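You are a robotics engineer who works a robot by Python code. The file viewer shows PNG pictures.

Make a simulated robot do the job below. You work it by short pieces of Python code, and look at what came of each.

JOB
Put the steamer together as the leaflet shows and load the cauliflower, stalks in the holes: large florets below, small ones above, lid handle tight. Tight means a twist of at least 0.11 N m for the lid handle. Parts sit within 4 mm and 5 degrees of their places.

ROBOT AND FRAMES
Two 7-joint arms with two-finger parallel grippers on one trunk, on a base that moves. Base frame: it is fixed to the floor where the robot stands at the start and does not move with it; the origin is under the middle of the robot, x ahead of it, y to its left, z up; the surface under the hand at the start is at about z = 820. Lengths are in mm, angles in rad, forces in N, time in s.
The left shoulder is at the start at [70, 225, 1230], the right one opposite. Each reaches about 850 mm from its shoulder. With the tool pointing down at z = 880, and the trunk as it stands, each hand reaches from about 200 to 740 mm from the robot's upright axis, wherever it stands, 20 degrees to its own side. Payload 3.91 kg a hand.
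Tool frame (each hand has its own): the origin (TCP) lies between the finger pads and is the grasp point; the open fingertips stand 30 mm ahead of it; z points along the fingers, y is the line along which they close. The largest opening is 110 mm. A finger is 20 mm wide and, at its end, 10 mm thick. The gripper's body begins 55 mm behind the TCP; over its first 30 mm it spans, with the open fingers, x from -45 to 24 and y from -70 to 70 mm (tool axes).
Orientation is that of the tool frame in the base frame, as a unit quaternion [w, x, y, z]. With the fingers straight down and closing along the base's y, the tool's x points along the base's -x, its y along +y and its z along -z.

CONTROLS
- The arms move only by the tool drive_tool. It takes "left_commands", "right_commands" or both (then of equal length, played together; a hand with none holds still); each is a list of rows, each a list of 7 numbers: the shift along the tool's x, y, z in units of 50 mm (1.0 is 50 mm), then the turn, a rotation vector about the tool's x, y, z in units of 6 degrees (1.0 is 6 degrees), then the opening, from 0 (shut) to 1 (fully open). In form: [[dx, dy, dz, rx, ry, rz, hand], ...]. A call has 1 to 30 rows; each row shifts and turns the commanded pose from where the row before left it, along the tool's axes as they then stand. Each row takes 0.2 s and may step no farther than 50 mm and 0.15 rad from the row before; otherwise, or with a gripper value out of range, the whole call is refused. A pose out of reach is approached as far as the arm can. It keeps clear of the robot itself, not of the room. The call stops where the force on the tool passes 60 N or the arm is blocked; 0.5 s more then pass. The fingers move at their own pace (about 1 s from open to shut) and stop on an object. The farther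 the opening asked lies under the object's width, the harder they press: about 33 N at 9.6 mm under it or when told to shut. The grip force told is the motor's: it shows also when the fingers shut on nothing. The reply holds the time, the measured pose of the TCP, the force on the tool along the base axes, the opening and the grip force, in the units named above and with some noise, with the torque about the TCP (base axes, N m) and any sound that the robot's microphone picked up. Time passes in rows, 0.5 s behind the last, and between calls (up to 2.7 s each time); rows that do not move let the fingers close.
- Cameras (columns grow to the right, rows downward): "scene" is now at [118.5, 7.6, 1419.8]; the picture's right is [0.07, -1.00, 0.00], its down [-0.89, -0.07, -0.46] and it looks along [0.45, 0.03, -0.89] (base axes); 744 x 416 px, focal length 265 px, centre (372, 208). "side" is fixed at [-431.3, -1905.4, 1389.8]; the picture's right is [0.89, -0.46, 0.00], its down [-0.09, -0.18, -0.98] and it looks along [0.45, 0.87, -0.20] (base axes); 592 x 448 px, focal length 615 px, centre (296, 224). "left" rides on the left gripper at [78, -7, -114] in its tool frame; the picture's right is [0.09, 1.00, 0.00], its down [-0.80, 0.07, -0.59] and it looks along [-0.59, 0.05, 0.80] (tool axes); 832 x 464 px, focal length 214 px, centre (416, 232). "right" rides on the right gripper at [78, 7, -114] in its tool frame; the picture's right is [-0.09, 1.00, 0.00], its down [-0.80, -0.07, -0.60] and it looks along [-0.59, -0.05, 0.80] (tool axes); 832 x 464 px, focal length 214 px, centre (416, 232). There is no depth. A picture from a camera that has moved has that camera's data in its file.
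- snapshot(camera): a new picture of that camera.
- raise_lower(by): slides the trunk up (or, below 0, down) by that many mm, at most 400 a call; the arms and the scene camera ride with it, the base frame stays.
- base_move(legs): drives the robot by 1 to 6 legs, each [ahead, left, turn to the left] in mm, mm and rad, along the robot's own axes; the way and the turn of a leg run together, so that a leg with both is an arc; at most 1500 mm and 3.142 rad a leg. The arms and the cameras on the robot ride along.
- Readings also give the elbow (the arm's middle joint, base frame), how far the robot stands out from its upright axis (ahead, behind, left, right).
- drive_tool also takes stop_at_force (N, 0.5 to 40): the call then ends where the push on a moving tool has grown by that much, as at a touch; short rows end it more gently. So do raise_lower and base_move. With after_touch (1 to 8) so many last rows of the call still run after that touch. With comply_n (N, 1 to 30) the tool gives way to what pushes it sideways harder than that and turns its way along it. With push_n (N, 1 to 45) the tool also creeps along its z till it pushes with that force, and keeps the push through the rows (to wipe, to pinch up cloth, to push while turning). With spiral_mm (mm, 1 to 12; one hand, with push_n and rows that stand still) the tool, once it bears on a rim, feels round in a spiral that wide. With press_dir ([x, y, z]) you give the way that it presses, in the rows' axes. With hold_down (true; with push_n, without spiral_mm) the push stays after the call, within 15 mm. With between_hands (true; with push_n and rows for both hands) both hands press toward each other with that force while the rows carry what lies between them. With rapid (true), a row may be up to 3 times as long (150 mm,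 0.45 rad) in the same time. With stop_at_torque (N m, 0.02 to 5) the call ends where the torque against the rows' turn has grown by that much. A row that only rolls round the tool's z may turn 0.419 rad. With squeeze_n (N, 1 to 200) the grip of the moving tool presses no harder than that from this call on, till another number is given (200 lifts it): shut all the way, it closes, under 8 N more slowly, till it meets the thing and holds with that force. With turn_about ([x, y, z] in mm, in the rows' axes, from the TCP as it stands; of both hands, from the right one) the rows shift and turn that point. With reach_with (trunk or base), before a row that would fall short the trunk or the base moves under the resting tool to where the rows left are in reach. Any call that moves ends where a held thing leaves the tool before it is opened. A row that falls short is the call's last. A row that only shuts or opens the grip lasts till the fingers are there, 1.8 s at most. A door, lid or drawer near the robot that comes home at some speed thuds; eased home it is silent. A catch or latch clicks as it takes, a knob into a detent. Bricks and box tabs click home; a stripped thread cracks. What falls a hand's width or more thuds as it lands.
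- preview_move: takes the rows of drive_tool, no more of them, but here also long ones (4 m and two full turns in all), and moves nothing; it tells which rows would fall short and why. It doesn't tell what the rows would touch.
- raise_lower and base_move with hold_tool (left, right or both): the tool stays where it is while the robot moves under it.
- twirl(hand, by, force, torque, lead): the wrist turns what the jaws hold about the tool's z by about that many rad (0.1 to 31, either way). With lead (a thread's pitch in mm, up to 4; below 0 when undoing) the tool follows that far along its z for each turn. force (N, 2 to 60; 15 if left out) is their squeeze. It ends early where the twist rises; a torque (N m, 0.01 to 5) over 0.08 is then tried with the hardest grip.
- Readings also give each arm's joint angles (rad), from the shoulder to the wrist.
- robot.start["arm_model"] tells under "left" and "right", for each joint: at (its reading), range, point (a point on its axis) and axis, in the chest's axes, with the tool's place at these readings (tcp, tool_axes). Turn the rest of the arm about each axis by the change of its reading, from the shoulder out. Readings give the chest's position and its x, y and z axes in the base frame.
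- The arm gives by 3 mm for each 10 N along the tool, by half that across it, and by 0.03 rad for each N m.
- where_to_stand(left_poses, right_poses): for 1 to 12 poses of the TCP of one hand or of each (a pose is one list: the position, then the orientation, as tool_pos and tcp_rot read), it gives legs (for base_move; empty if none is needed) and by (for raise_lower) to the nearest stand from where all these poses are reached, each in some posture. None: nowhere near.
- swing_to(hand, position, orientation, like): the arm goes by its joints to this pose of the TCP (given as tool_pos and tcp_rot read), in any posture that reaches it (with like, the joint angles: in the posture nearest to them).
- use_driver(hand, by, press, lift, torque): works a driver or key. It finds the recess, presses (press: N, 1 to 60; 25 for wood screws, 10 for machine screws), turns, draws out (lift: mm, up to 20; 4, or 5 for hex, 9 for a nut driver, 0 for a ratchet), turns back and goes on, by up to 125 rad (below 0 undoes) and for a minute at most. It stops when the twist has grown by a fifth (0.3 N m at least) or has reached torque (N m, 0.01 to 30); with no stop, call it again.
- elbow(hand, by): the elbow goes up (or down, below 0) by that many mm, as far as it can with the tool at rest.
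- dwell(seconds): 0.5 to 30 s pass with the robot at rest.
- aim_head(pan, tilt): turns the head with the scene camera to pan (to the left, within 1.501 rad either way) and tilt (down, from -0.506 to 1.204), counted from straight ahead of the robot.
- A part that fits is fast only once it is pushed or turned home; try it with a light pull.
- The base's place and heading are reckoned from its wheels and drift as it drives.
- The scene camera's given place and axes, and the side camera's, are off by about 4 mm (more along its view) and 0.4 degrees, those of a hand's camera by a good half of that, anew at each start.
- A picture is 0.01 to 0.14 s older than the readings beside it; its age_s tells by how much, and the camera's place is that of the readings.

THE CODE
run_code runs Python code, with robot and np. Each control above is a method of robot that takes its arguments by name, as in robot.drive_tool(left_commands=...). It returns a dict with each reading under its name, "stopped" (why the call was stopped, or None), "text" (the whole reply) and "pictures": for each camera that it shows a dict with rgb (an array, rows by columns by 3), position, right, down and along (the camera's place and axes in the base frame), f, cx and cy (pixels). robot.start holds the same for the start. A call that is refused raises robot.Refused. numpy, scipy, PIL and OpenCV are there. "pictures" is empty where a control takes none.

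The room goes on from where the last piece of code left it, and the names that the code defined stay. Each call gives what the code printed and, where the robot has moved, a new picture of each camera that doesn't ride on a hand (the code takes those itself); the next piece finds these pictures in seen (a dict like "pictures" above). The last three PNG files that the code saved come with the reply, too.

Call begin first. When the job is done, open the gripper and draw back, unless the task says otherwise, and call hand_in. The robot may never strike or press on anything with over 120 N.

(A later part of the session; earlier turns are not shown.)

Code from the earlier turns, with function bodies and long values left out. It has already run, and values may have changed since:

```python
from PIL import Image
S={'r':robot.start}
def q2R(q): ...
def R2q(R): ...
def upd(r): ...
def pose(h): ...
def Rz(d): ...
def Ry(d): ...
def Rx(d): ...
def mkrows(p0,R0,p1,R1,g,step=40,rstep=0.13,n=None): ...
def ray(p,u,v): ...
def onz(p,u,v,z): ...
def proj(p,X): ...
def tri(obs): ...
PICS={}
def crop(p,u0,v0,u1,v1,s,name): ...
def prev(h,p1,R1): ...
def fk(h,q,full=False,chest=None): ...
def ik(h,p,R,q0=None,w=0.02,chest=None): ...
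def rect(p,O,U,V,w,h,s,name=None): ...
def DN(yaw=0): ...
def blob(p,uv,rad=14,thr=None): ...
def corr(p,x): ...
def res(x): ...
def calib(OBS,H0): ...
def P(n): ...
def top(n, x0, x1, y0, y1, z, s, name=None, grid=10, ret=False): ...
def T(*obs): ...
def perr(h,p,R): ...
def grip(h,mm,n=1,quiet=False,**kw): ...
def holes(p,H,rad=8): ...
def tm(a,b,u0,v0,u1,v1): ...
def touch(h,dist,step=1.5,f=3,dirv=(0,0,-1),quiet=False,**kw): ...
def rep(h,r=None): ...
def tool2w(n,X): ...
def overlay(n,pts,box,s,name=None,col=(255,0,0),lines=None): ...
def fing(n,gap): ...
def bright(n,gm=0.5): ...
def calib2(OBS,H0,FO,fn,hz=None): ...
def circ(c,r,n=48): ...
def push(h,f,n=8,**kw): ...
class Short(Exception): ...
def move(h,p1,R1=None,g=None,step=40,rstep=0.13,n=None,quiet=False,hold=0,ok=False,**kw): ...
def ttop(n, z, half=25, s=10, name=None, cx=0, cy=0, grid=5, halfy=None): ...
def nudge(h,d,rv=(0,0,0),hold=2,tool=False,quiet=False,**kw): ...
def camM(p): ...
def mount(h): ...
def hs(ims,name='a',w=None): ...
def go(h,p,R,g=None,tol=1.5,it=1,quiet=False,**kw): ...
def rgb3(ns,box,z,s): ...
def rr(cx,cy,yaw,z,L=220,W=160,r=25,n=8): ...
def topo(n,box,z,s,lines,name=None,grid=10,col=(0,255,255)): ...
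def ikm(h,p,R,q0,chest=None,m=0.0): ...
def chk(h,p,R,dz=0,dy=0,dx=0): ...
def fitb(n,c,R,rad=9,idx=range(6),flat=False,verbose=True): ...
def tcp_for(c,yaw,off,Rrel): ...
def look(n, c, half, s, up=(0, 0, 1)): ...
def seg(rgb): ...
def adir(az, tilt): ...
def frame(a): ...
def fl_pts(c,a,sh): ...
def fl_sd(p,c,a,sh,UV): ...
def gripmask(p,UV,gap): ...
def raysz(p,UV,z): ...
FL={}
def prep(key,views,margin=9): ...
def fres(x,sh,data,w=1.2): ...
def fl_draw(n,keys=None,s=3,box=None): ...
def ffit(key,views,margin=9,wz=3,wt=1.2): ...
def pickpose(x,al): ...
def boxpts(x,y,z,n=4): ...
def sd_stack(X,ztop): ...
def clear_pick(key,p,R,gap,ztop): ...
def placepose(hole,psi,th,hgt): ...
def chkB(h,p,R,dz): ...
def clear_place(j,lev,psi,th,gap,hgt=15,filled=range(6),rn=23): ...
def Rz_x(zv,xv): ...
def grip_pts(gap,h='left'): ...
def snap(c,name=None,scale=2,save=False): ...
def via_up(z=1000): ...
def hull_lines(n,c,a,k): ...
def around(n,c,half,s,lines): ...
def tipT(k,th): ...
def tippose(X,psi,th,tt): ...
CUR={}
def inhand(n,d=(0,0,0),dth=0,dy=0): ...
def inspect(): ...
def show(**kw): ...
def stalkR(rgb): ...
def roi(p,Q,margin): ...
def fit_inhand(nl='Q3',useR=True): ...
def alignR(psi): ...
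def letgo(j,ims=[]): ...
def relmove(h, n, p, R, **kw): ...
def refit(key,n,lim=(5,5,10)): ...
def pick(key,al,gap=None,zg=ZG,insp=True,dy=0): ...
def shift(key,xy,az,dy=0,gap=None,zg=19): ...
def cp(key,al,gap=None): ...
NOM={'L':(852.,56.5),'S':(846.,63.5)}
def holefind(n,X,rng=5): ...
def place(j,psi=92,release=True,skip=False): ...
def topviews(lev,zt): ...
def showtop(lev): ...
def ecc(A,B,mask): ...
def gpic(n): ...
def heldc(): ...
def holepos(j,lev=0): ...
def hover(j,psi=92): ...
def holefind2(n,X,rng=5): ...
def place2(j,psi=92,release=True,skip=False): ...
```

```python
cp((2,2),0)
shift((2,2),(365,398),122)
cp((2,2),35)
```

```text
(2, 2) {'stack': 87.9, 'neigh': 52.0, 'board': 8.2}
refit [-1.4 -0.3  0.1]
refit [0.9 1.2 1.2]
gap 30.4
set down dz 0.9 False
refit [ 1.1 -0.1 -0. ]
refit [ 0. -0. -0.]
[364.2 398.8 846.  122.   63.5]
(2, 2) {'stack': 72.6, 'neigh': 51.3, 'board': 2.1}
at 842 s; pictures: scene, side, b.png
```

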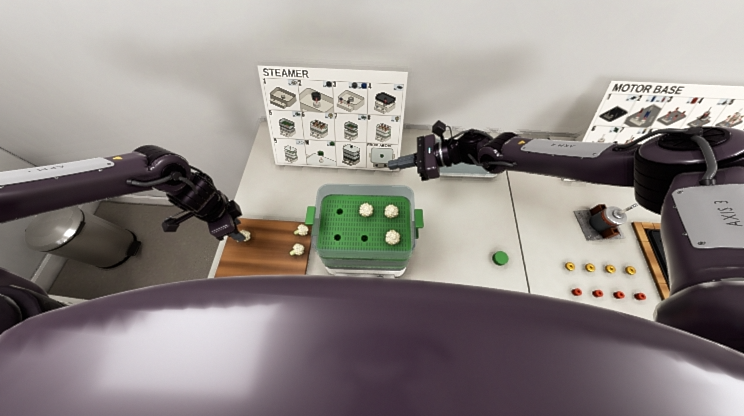

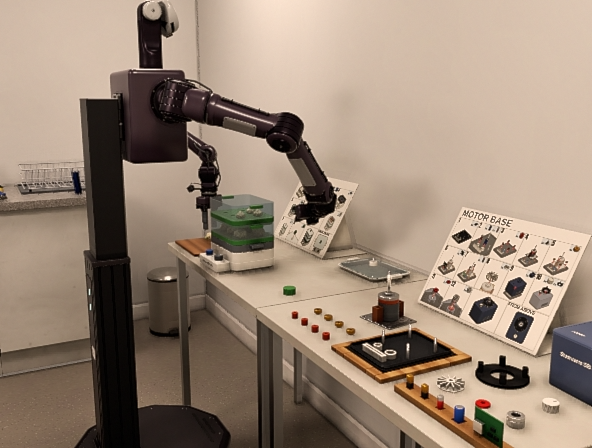

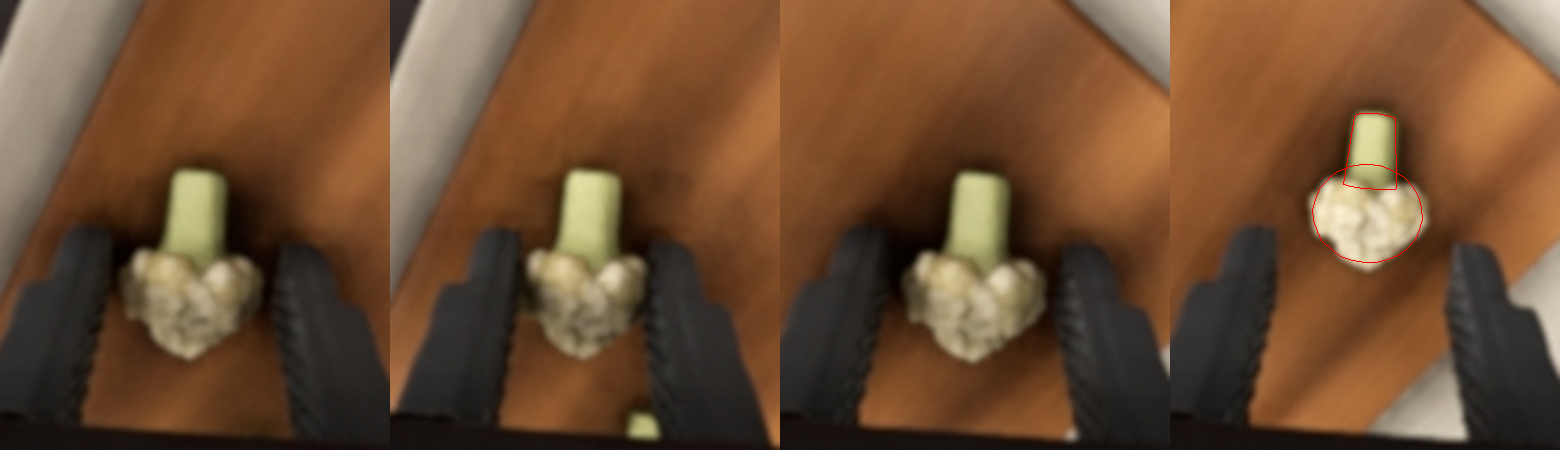

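```python
pick((2,2),35,zg=23)
place2(4)
for key in[(1,3),(0,3)]:
    for al in(0,-8,-15): print(al,end=' ');cp(key,al)
```

```text
refit [-0.7  0.9 -0.4]
refit [-0.5 -0.7 -0.3]
gap 30.7
inhand [-0.1  0.2 -0.6 -0.   0.1 -0.1  0.1  0. ] tip [12.8  0.2 46.2] th 28.5
hole [-0.5 -3.   0. ] tip-hole [ 0.6  4.7 20.7]
hole [-1.2 -1.5  0. ] tip-hole [ 0.2 -0.3 20.4]
depth 13.3 stop [0.0, 0.0, 0.4] 
0 (1, 3) {'stack': 11.8, 'neigh': 8.1, 'board': 6.7}
-8 (1, 3) {'stack': 23.6, 'neigh': 9.6, 'board': 5.4}
-15 (1, 3) {'stack': 33.2, 'neigh': 8.9, 'board': 4.5}
0 (0, 3) {'stack': -2.3, 'neigh': 6.2, 'board': 6.1}
-8 (0, 3) {'stack': 9.5, 'neigh': 5.2, 'board': 4.8}
-15 (0, 3) {'stack': 19.2, 'neigh': 4.4, 'board': 3.9}
at 877 s; pictures: scene, side, a.png, b.png
```

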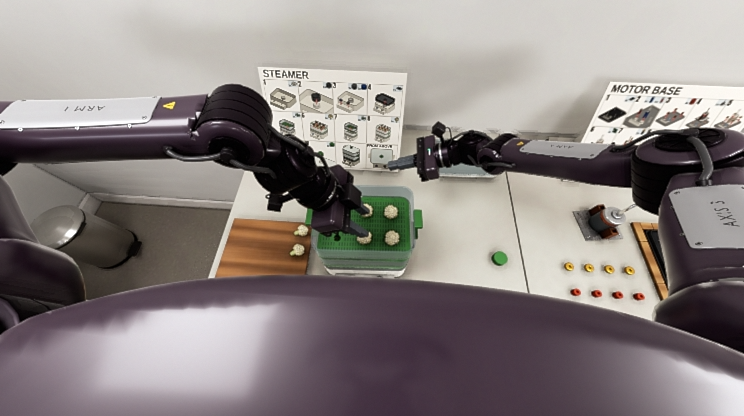

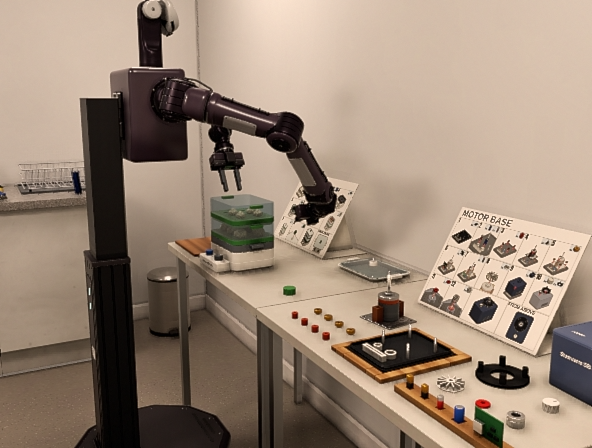

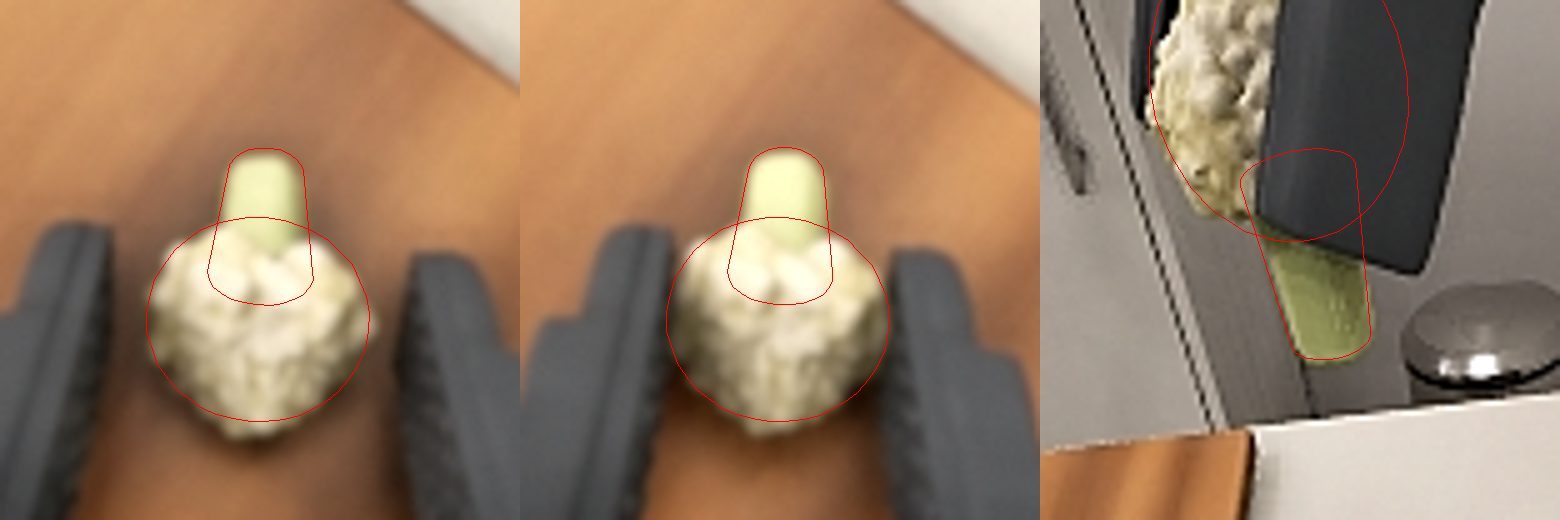

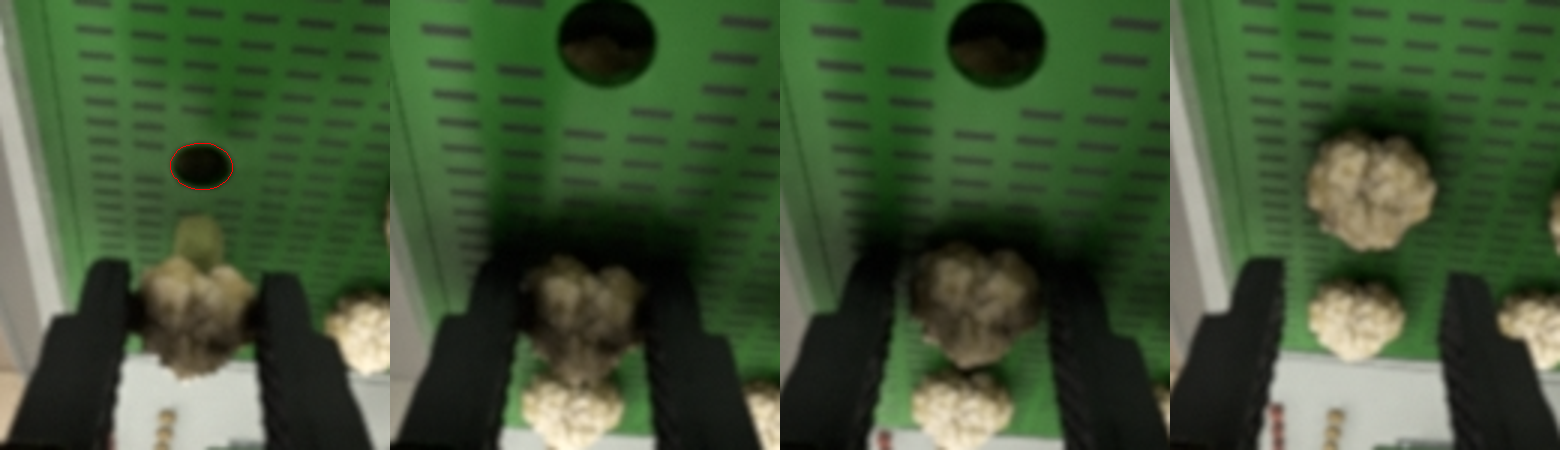

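```python
def shift2(key,xy,az,al=-18,dy=0,gap=None,zg=21):
    f=FL[key];f['x'][2]=NOM[f['k']][0];f['x'][4]=NOM[f['k']][1]
    pick(key,al,gap=gap,zg=zg,insp=False,dy=dy)
    tz=PICS['Q2']['tool'][0][2]
    p0,R0=pose('left');move('left',[p0[0],p0[1]+50,925],R0,quiet=True)
    R=DN(az)@Ry(al);o=R[:2,2]*zg;xy=np.array(xy)-o
    move('left',[xy[0],xy[1],925],R,quiet=True)
    go('left',[xy[0],xy[1],tz+8],R,step=20,quiet=True,it=0)
    snap('left','Q6');t,Rt=PICS['Q6']['tool'];dz=t[2]-tz
    r=touch('left',dz+0.5,step=1,f=2,quiet=True)
    snap('left','Q7');t,Rt=PICS['Q7']['tool'];print('set down dz %.1f'%(t[2]-tz),r['stopped'] is not None)
    grip('left',CUR['gap']+12,n=2,quiet=True);snap('left','Q8')
    p0,R0=pose('left');move('left',p0+[0,0,45],DN(az),step=12,quiet=True,hold=1);snap('left','Q9')
    f['x']=np.array([t[0]+o[0],t[1]+o[1],NOM[f['k']][0],az,NOM[f['k']][1]]);f['gone']=False
    f['x']=refit(key,'Q9',(8,8,25));f['x']=refit(key,'Q9',(8,8,25));print(f['x'].round(1))
    hs([overlay(n,[],(350,110,480,260),3) for n in('Q2','Q3','Q8')]+[fl_draw('Q9',s=3,box=(350,110,480,260))],'b')
cp((1,3),-15)
p,R=pickpose(FL[(1,3)]['x'],-15);print(chkB('left',p,R,145),chkB('left',[365,405,868],DN(122)@Ry(-15),145))
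shift2((1,3),(365,398),122,al=-15)
cp((1,3),35)
```

```text
(1, 3) {'stack': 33.2, 'neigh': 8.9, 'board': 4.5}
e0 m0.63 j4 e0 m0.85 j5
refit [-1.4 -0.8  0.9]
refit [ 0.6 -0.1 -3.5]
gap 30.4
set down dz 0.7 False
refit [-1.  -0.2 -0.5]
refit [-0.  -0.  -0.1]
[360.8 399.9 846.  121.4  63.5]
(1, 3) {'stack': 70.5, 'neigh': 65.7, 'board': 2.1}
at 895 s; pictures: scene, side, b.png
```

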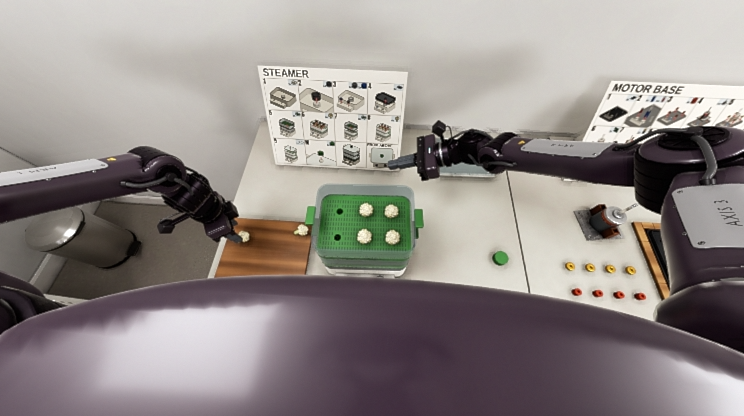

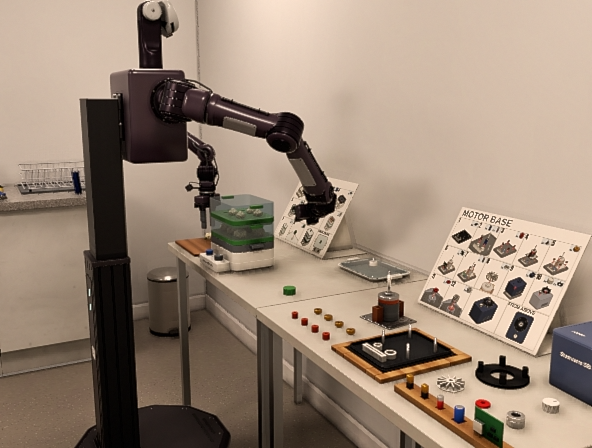

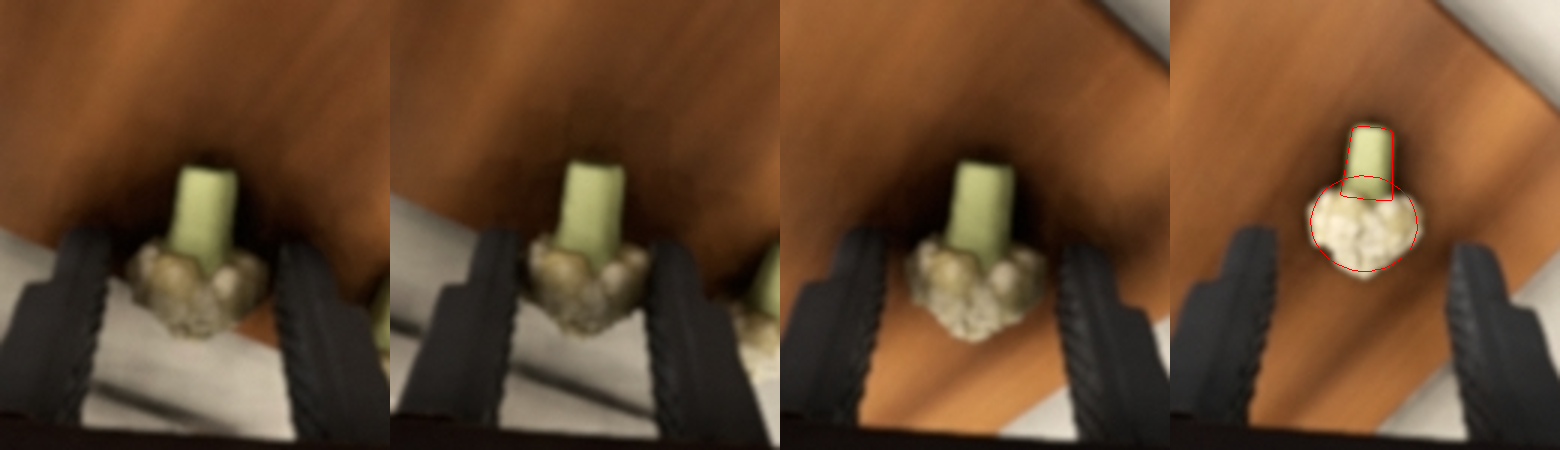

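```python
pick((1,3),35,zg=23.5)
print(clear_place(0,1,92,np.degrees(np.arcsin(CUR['a'][0])),39,hgt=12,rn=17))
place2(0)
```

```text
refit [-0.1  1.8 -0.7]
refit [-1.5  0.4  0. ]
gap 30.6
inhand [-0.3 -0.  -0.2 -0.3 -0.1 -0.3  0.1  0.2] tip [12.5 -0.1 47.1] th 28.2
5/16/-1
hole [ 0.8 -1.2  0. ] tip-hole [-0.5  2.4 19.7]
hole [-0.5 -1.8  0. ] tip-hole [ 0.1  0.6 19.8]
depth 13.7 stop [-0.2, 1.0, 0.4]
at 931 s; pictures: scene, side, a.png, b.png
```

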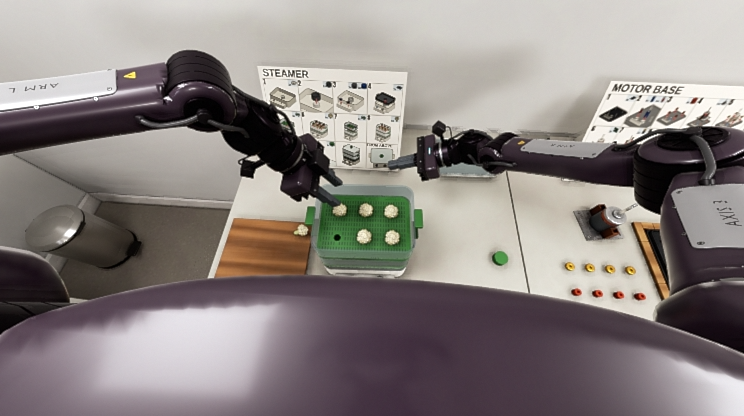

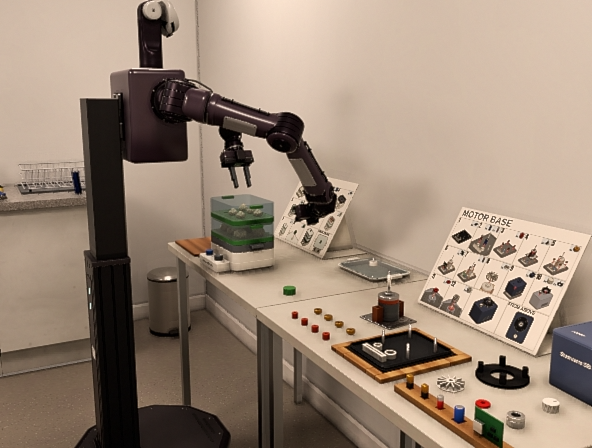

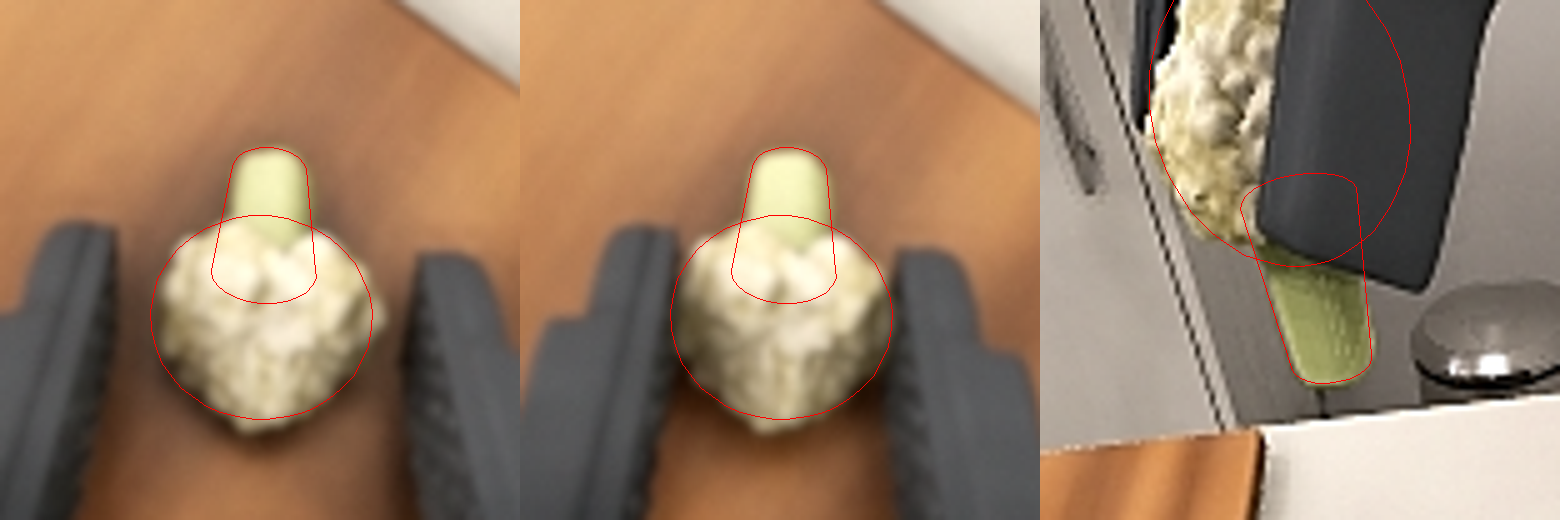

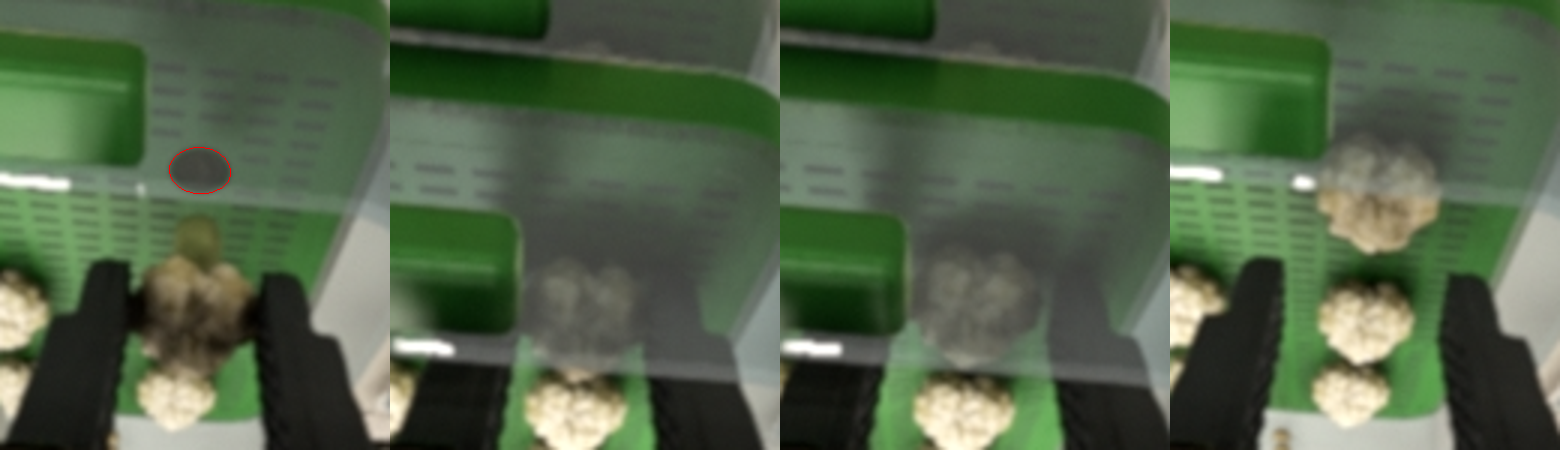

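```python
cp((0,3),-21)
p,R=pickpose(FL[(0,3)]['x'],-21);print(chkB('left',p,R,145),chkB('left',[365,405,868],DN(122)@Ry(-21),145))
shift2((0,3),(365,398),122,al=-21,zg=22)
cp((0,3),35)
```

```text
(0, 3) {'stack': 27.8, 'neigh': 99.0, 'board': 3.2}
e0 m0.83 j4 e0 m0.93 j4
refit [ 0.9 -2.6 -1.9]
refit [-1.  -0.9 -0.6]
gap 30.4
set down dz 0.1 True
refit [-0.5  1.5 -0.2]
refit [-0.   0.  -0.1]
[355.7 398.7 846.  121.7  63.5]
(0, 3) {'stack': 67.4, 'neigh': 99.0, 'board': 2.1}
at 950 s; pictures: scene, side, b.png
```

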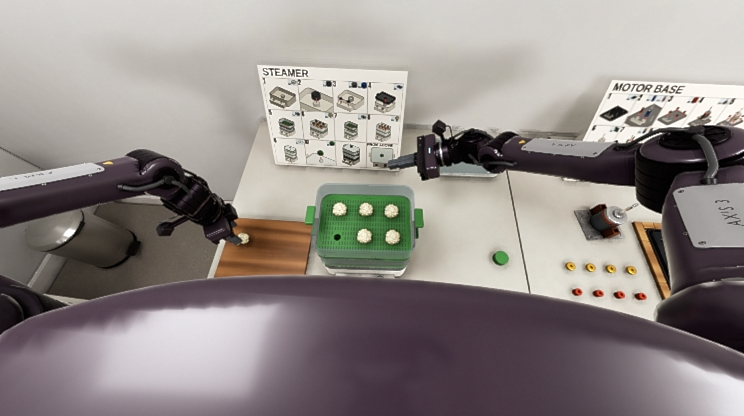

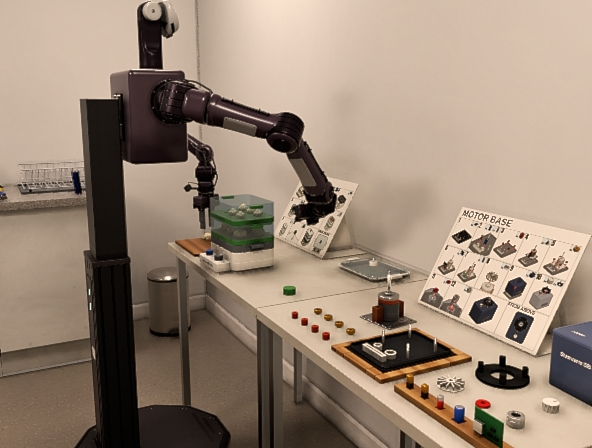

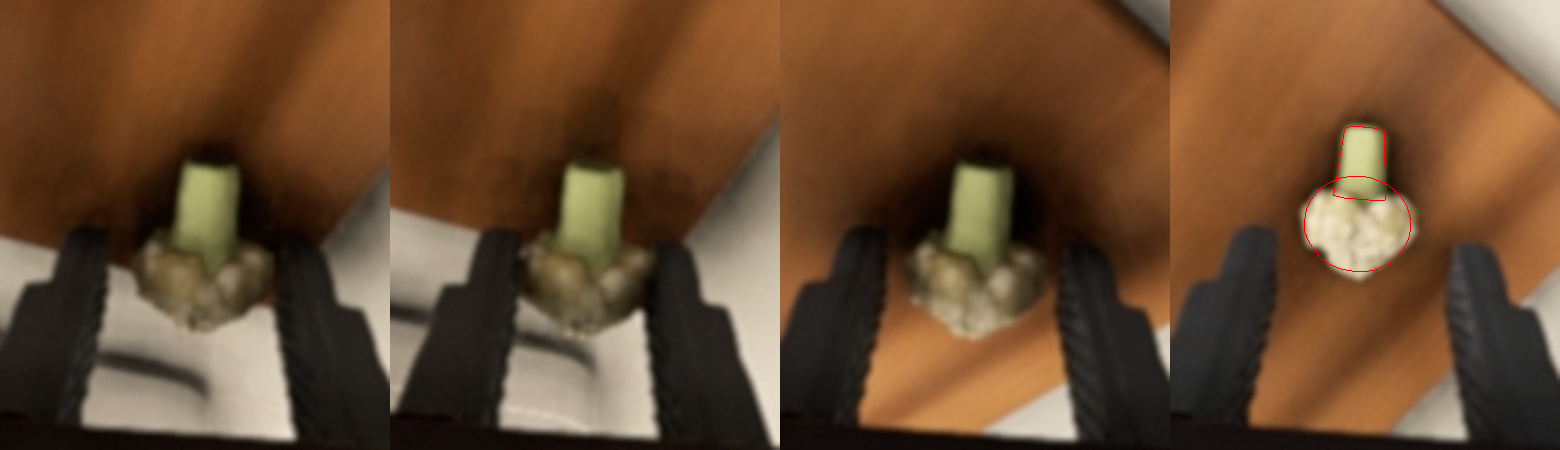

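```python
pick((0,3),35,zg=23.5)
place2(3)
move('left',[400,340,1110],DN(90))
```

```text
refit [-0.2  0.5 -0.3]
refit [-1.9  0.   0.3]
gap 30.6
inhand [ 0.8  0.1 -0.9 -1.3  0.  -0.3  0.1  0.2] tip [13.2  0.1 46.6] th 27.2
hole [-1.  -1.2  0. ] tip-hole [-0.2  1.5 19. ]
hole [ 0.  -1.5  0. ] tip-hole [ 0.4  1.1 20.4]
hole [ 0.  -1.5  0. ] tip-hole [ 0.3  1.  20.4]
depth 14.2 stop [0.6, 0.3, 1.2] 
L t 987.3 p [ 397.1  341.  1110.4] z [ 0.006  0.    -1.   ] yaw 90.0 F [0.2, 0.6, 0.4] T [0.0, -0.03, 0.01] gap 38.5 gf 0.1
at 987 s; pictures: scene, side, a.png, b.png
```

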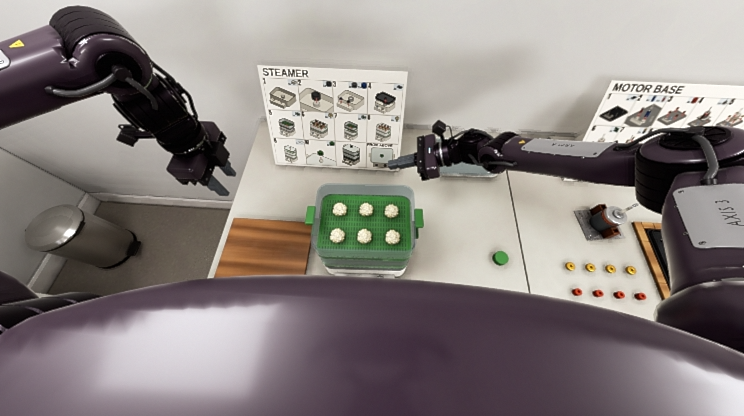

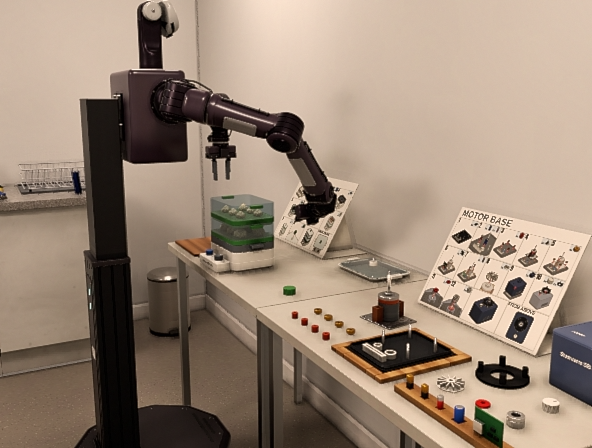

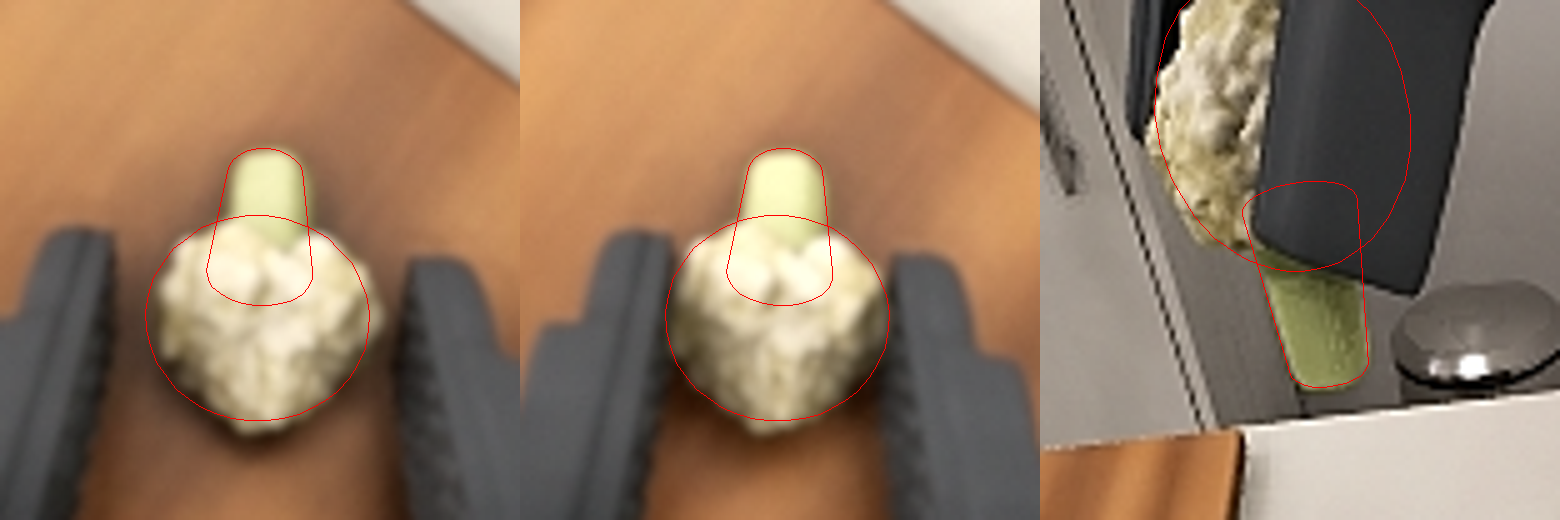

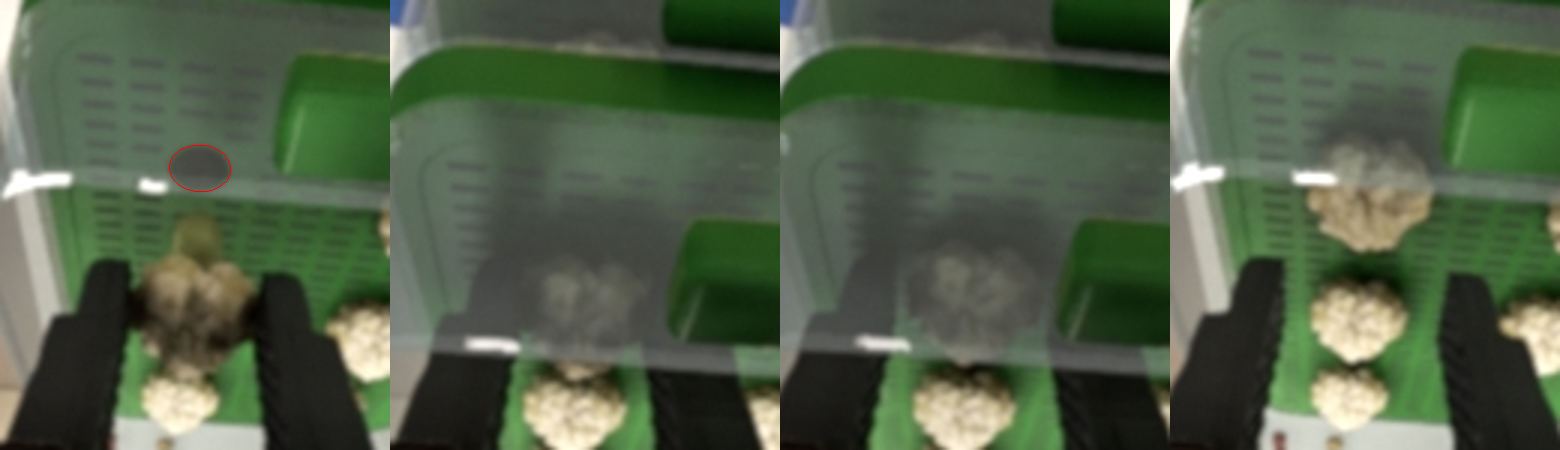

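```python
for j in range(6):
    H=holepos(j,1);tp=H-DN(2.3)@[78.3,7,0];tp[2]=1092;print(j,tp.round(),chkB('right',tp,DN(2.3),146))
move('right',[550,-70,1060],Rz(45)@DN(0)@Ry(30),quiet=True)
move('right',[520,-70,1120],DN(2.3),quiet=True,g=1.0)
def topviews(lev,zt,order=(2,1,0,3,4,5)):
    for j in order:
        H=holepos(j,lev);R=DN(2.3);tp=H-R@[78.3,7,0];tp[2]=zt
        move('right',tp,R,quiet=True,hold=3);n='T%d%d'%(lev,j);snap('right',n)
move('right',[400,-40,1110],DN(2.3),quiet=True)
topviews(1,1092);ims=showtop(1);rep('right')
```

```text
0 [ 310.  111. 1092.] e0 m0.22 j2
1 [ 313.   49. 1092.] e0 m0.39 j5
2 [ 315.  -12. 1092.] e0 m0.38 j4
3 [ 245.  108. 1092.] e0 m0.17 j2
4 [ 247.   47. 1092.] e0 m0.34 j2
5 [ 250.  -15. 1092.] e0 m0.20 j4
R t 1001.9 p [ 249.8  -14.4 1089.6] z [-0.006 -0.002 -1.   ] yaw 2.2 F [-0.33, -0.11, -0.11] T [0.0, 0.0, -0.03] gap 110.3 gf 0.0
at 1002 s; pictures: scene, side, a.png
```

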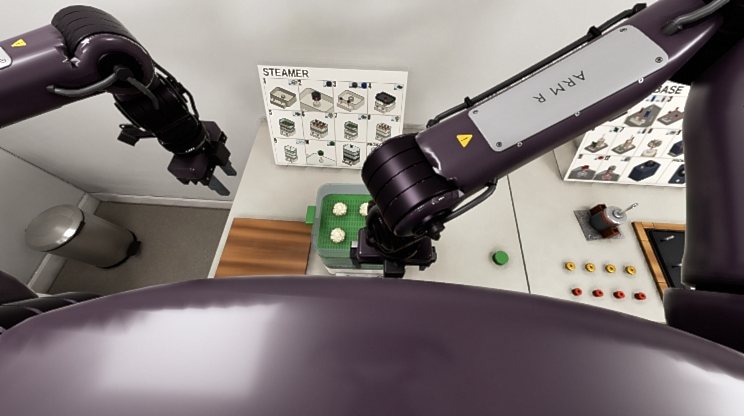

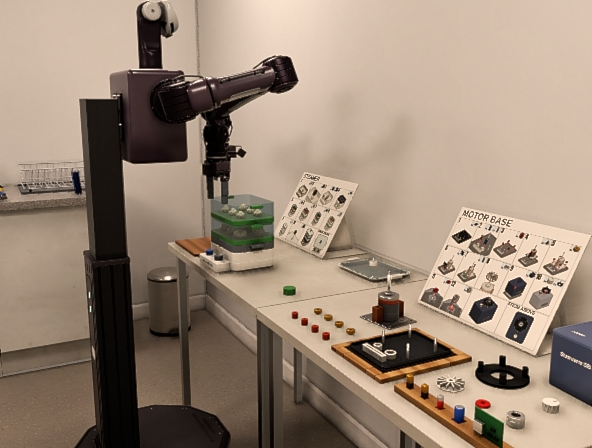

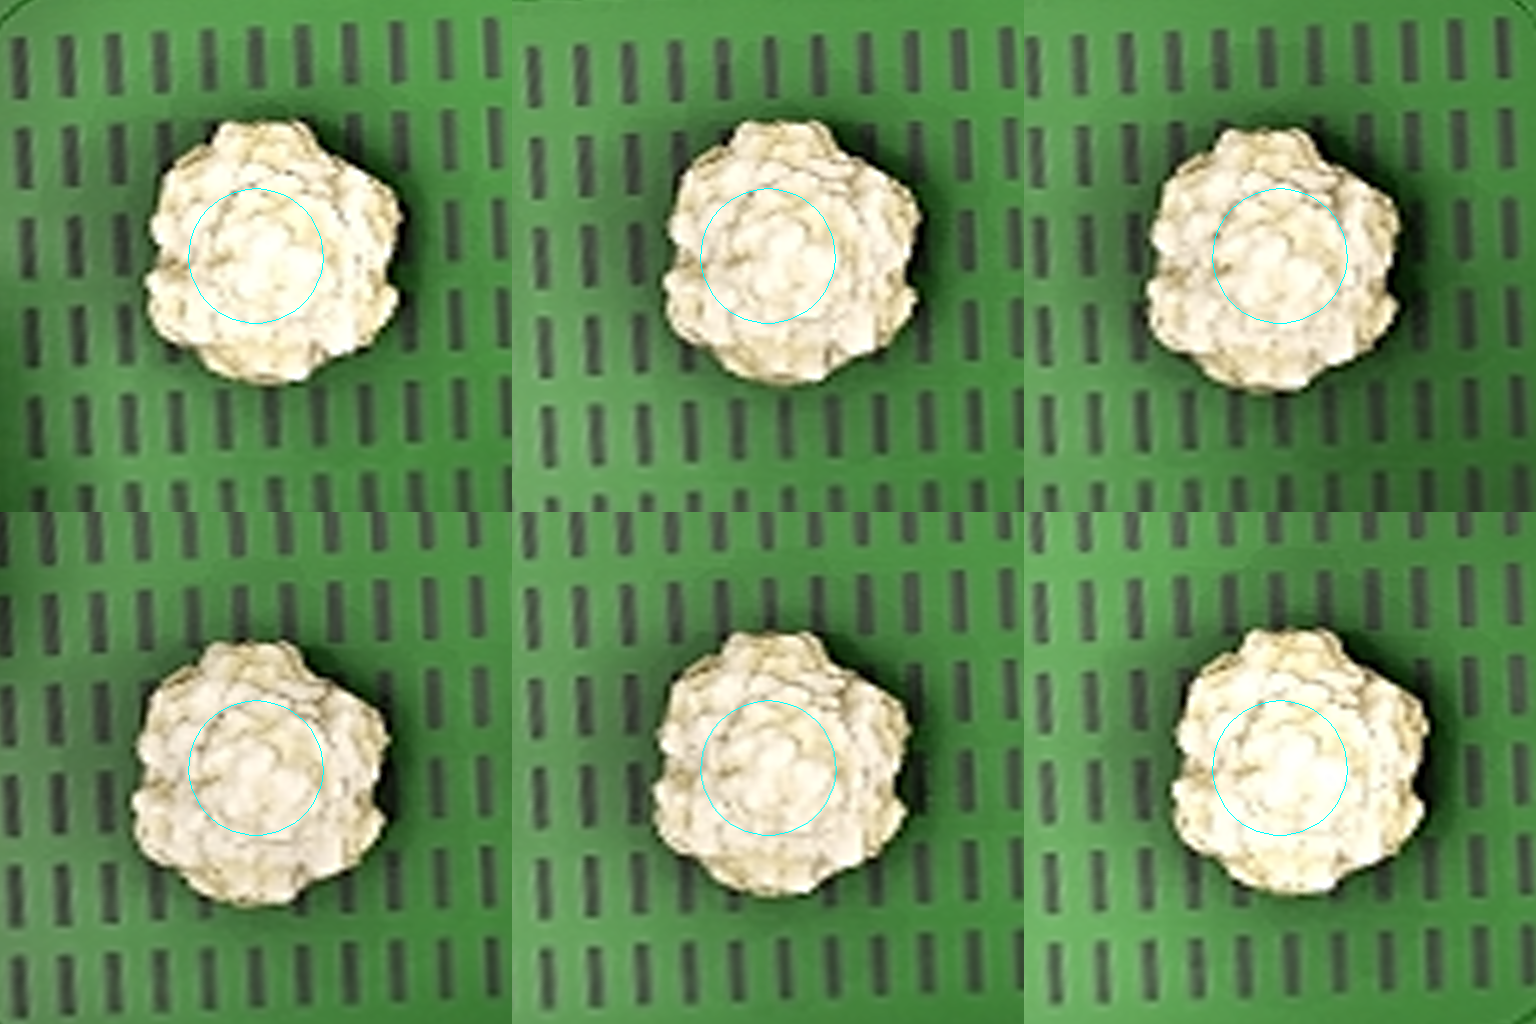

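```python
move('right',[300,-60,1115],DN(0),quiet=True)
move('right',[480,-230,1080],DN(0),quiet=True)
for dz in(146,50,0,-60,-120):
    print(dz,[chkB('right',[715,-265,870],DN(0)@Ry(a),dz) for a in(0,10,20)])
move('right',[600,-265,960],DN(0)@Ry(20),hold=3)
snap('right','L1',save=True)
```

```text
146 ['e20 m0.00 j3', 'e13 m0.00 j3', 'e6 m0.00 j3']
50 ['e9 m0.00 j3', 'e2 m0.00 j3', 'e0 m0.40 j4']
0 ['e6 m0.00 j3', 'e0 m0.01 j3', 'e0 m0.51 j5']
-60 ['e5 m0.00 j3', 'e0 m0.19 j3', 'e0 m0.42 j5']
-120 ['e4 m0.00 j3', 'e0 m0.22 j3', 'e0 m0.36 j5']
R t 1008.0 p [ 600.4 -264.5  956.9] z [ 0.341 -0.01  -0.94 ] yaw -0.1 F [0.16, 0.18, -0.53] T [0.01, -0.01, -0.01] gap 110.3 gf 0.1
at 1008 s; pictures: scene, side, L1.png
```

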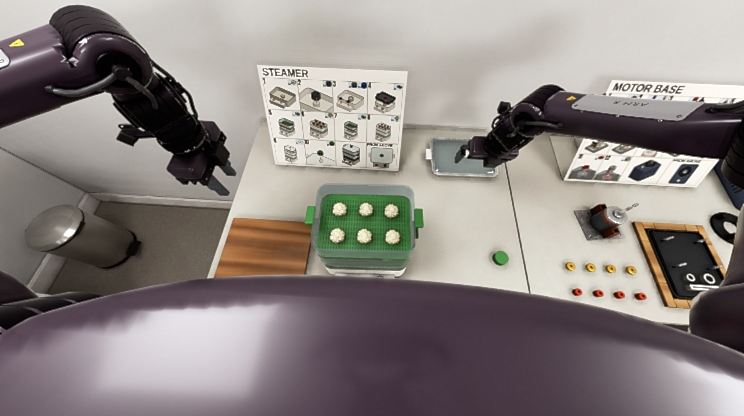

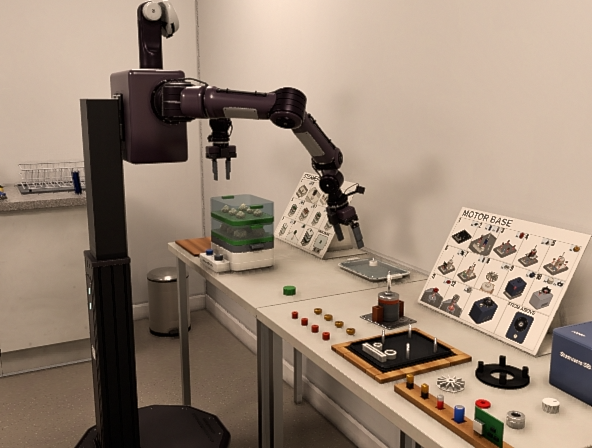

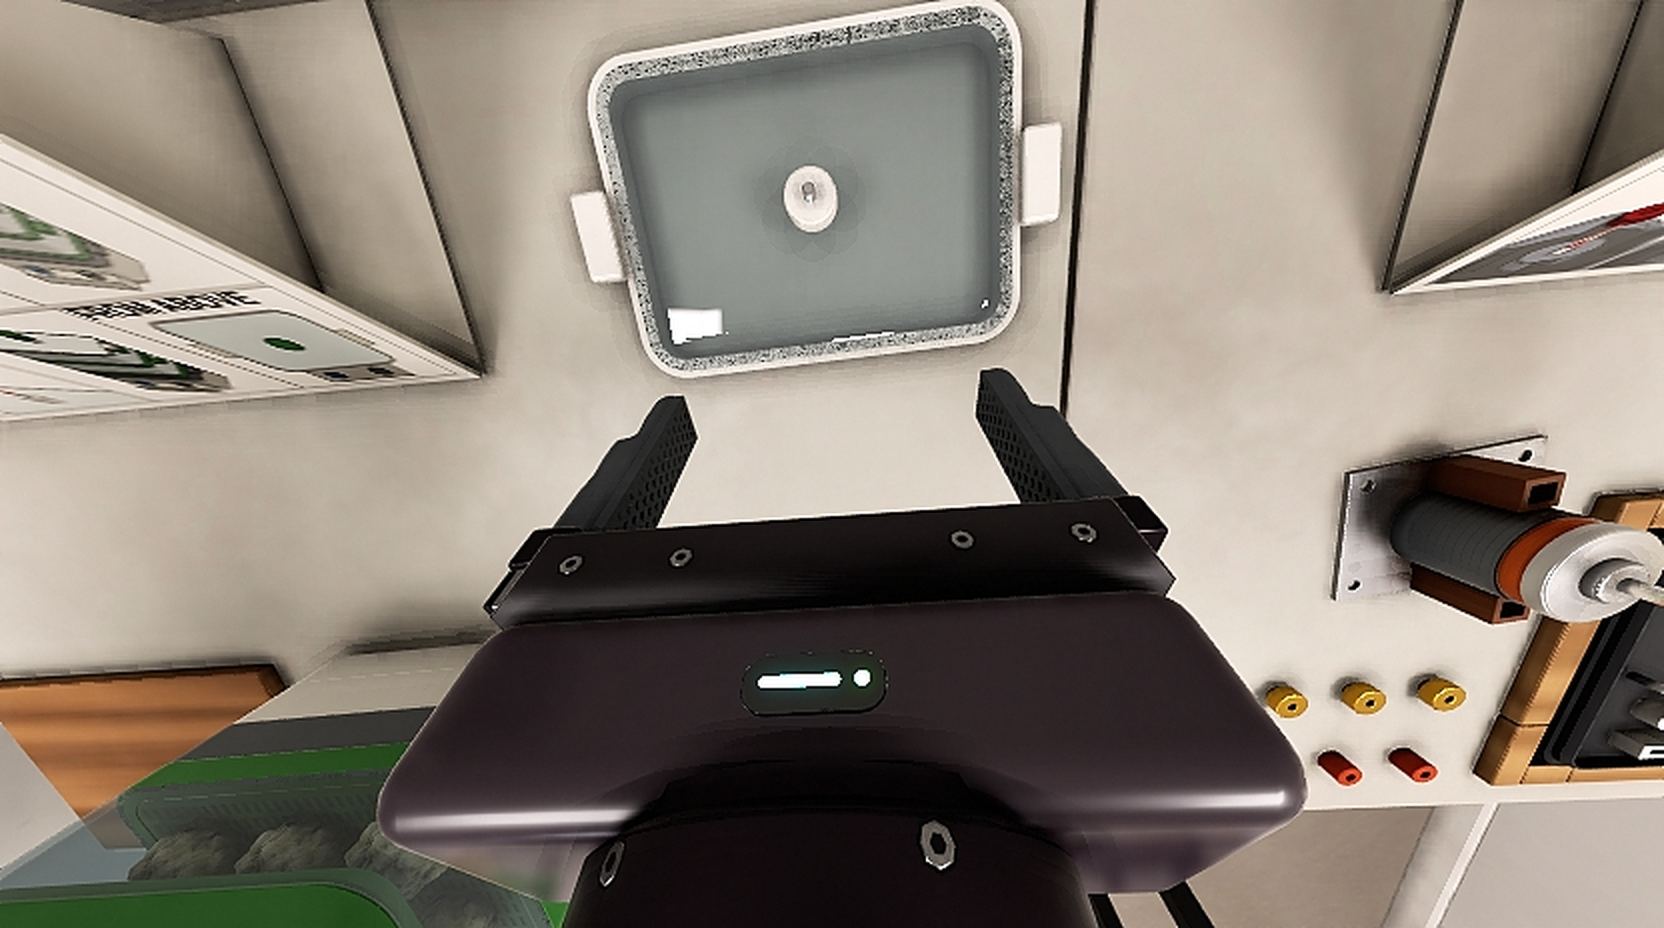

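```python
X=T(('L1',404.5,94),('B2',260.5,223),('B1',301,181.5))
ims=[Image.fromarray(look(n,X-[0,0,12],25,10,up=(1,0,0) if n=='L1' else (0,0,1))) for n in('L1','B2','B1')]
hs(ims)
```

```text
[ 704.284 -260.675  861.116] [array([-0.4,  1.6]), array([-0.9, -2.1]), array([-0.7,  1.5])]
at 1008 s; pictures: a.png
```

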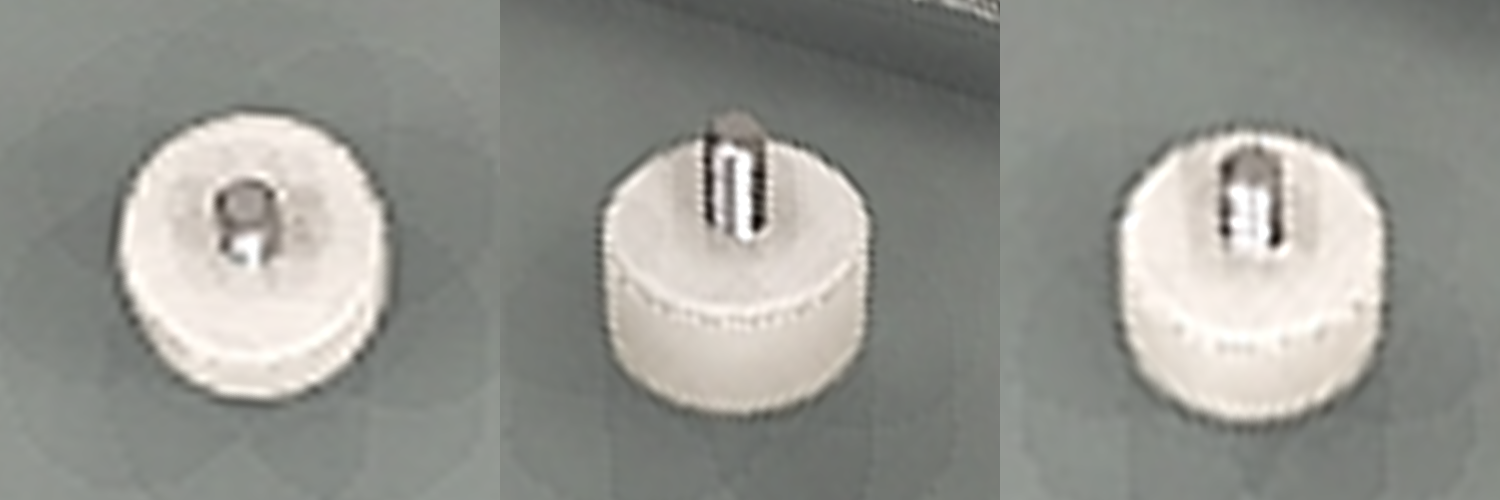

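```python
def lookuv(n,c,half,s,up,u,v):
    p=P(n);d=np.array(c,float)-p['position'];d/=np.linalg.norm(d);r=np.cross(d,up);r/=np.linalg.norm(r);dn=np.cross(d,r)
    return (n,*proj(p,np.array(c)+(u/s-half)*r+(v/s-half)*dn))
c_=X-[0,0,12];U=[(1,0,0),(0,0,1),(0,0,1)]
BT=T(*[lookuv(n,c_,25,10,up,*uv) for n,up,uv in zip(('L1','B2','B1'),U,[(252,238),(238,226),(252,237)])])
ST=T(*[lookuv(n,c_,25,10,up,*uv) for n,up,uv in zip(('L1','B2','B1'),U,[(246,203),(238,127),(252,163)])])
ims=[overlay(n,[],box,5,lines=[circ([*BT[:2],z],13) for z in(BT[2],BT[2]-14)]) for n,box in(('B2',(230,170,330,270)),('B1',(255,130,355,230)))];hs(ims,'b')
topo('L1',(600,810,-405,-115),834,4,[rr(BT[0],BT[1],2,834)],'a',grid=20)
```

```text
[ 704.057 -260.597  852.391] [array([-0.4,  0.7]), array([-1., -1.]), array([-0. ,  0.5])]
[ 703.747 -260.733  865.545] [array([-0.3,  0.7]), array([-0.9, -1.1]), array([-0.1,  0.7])]
at 1008 s; pictures: b.png, a.png
```

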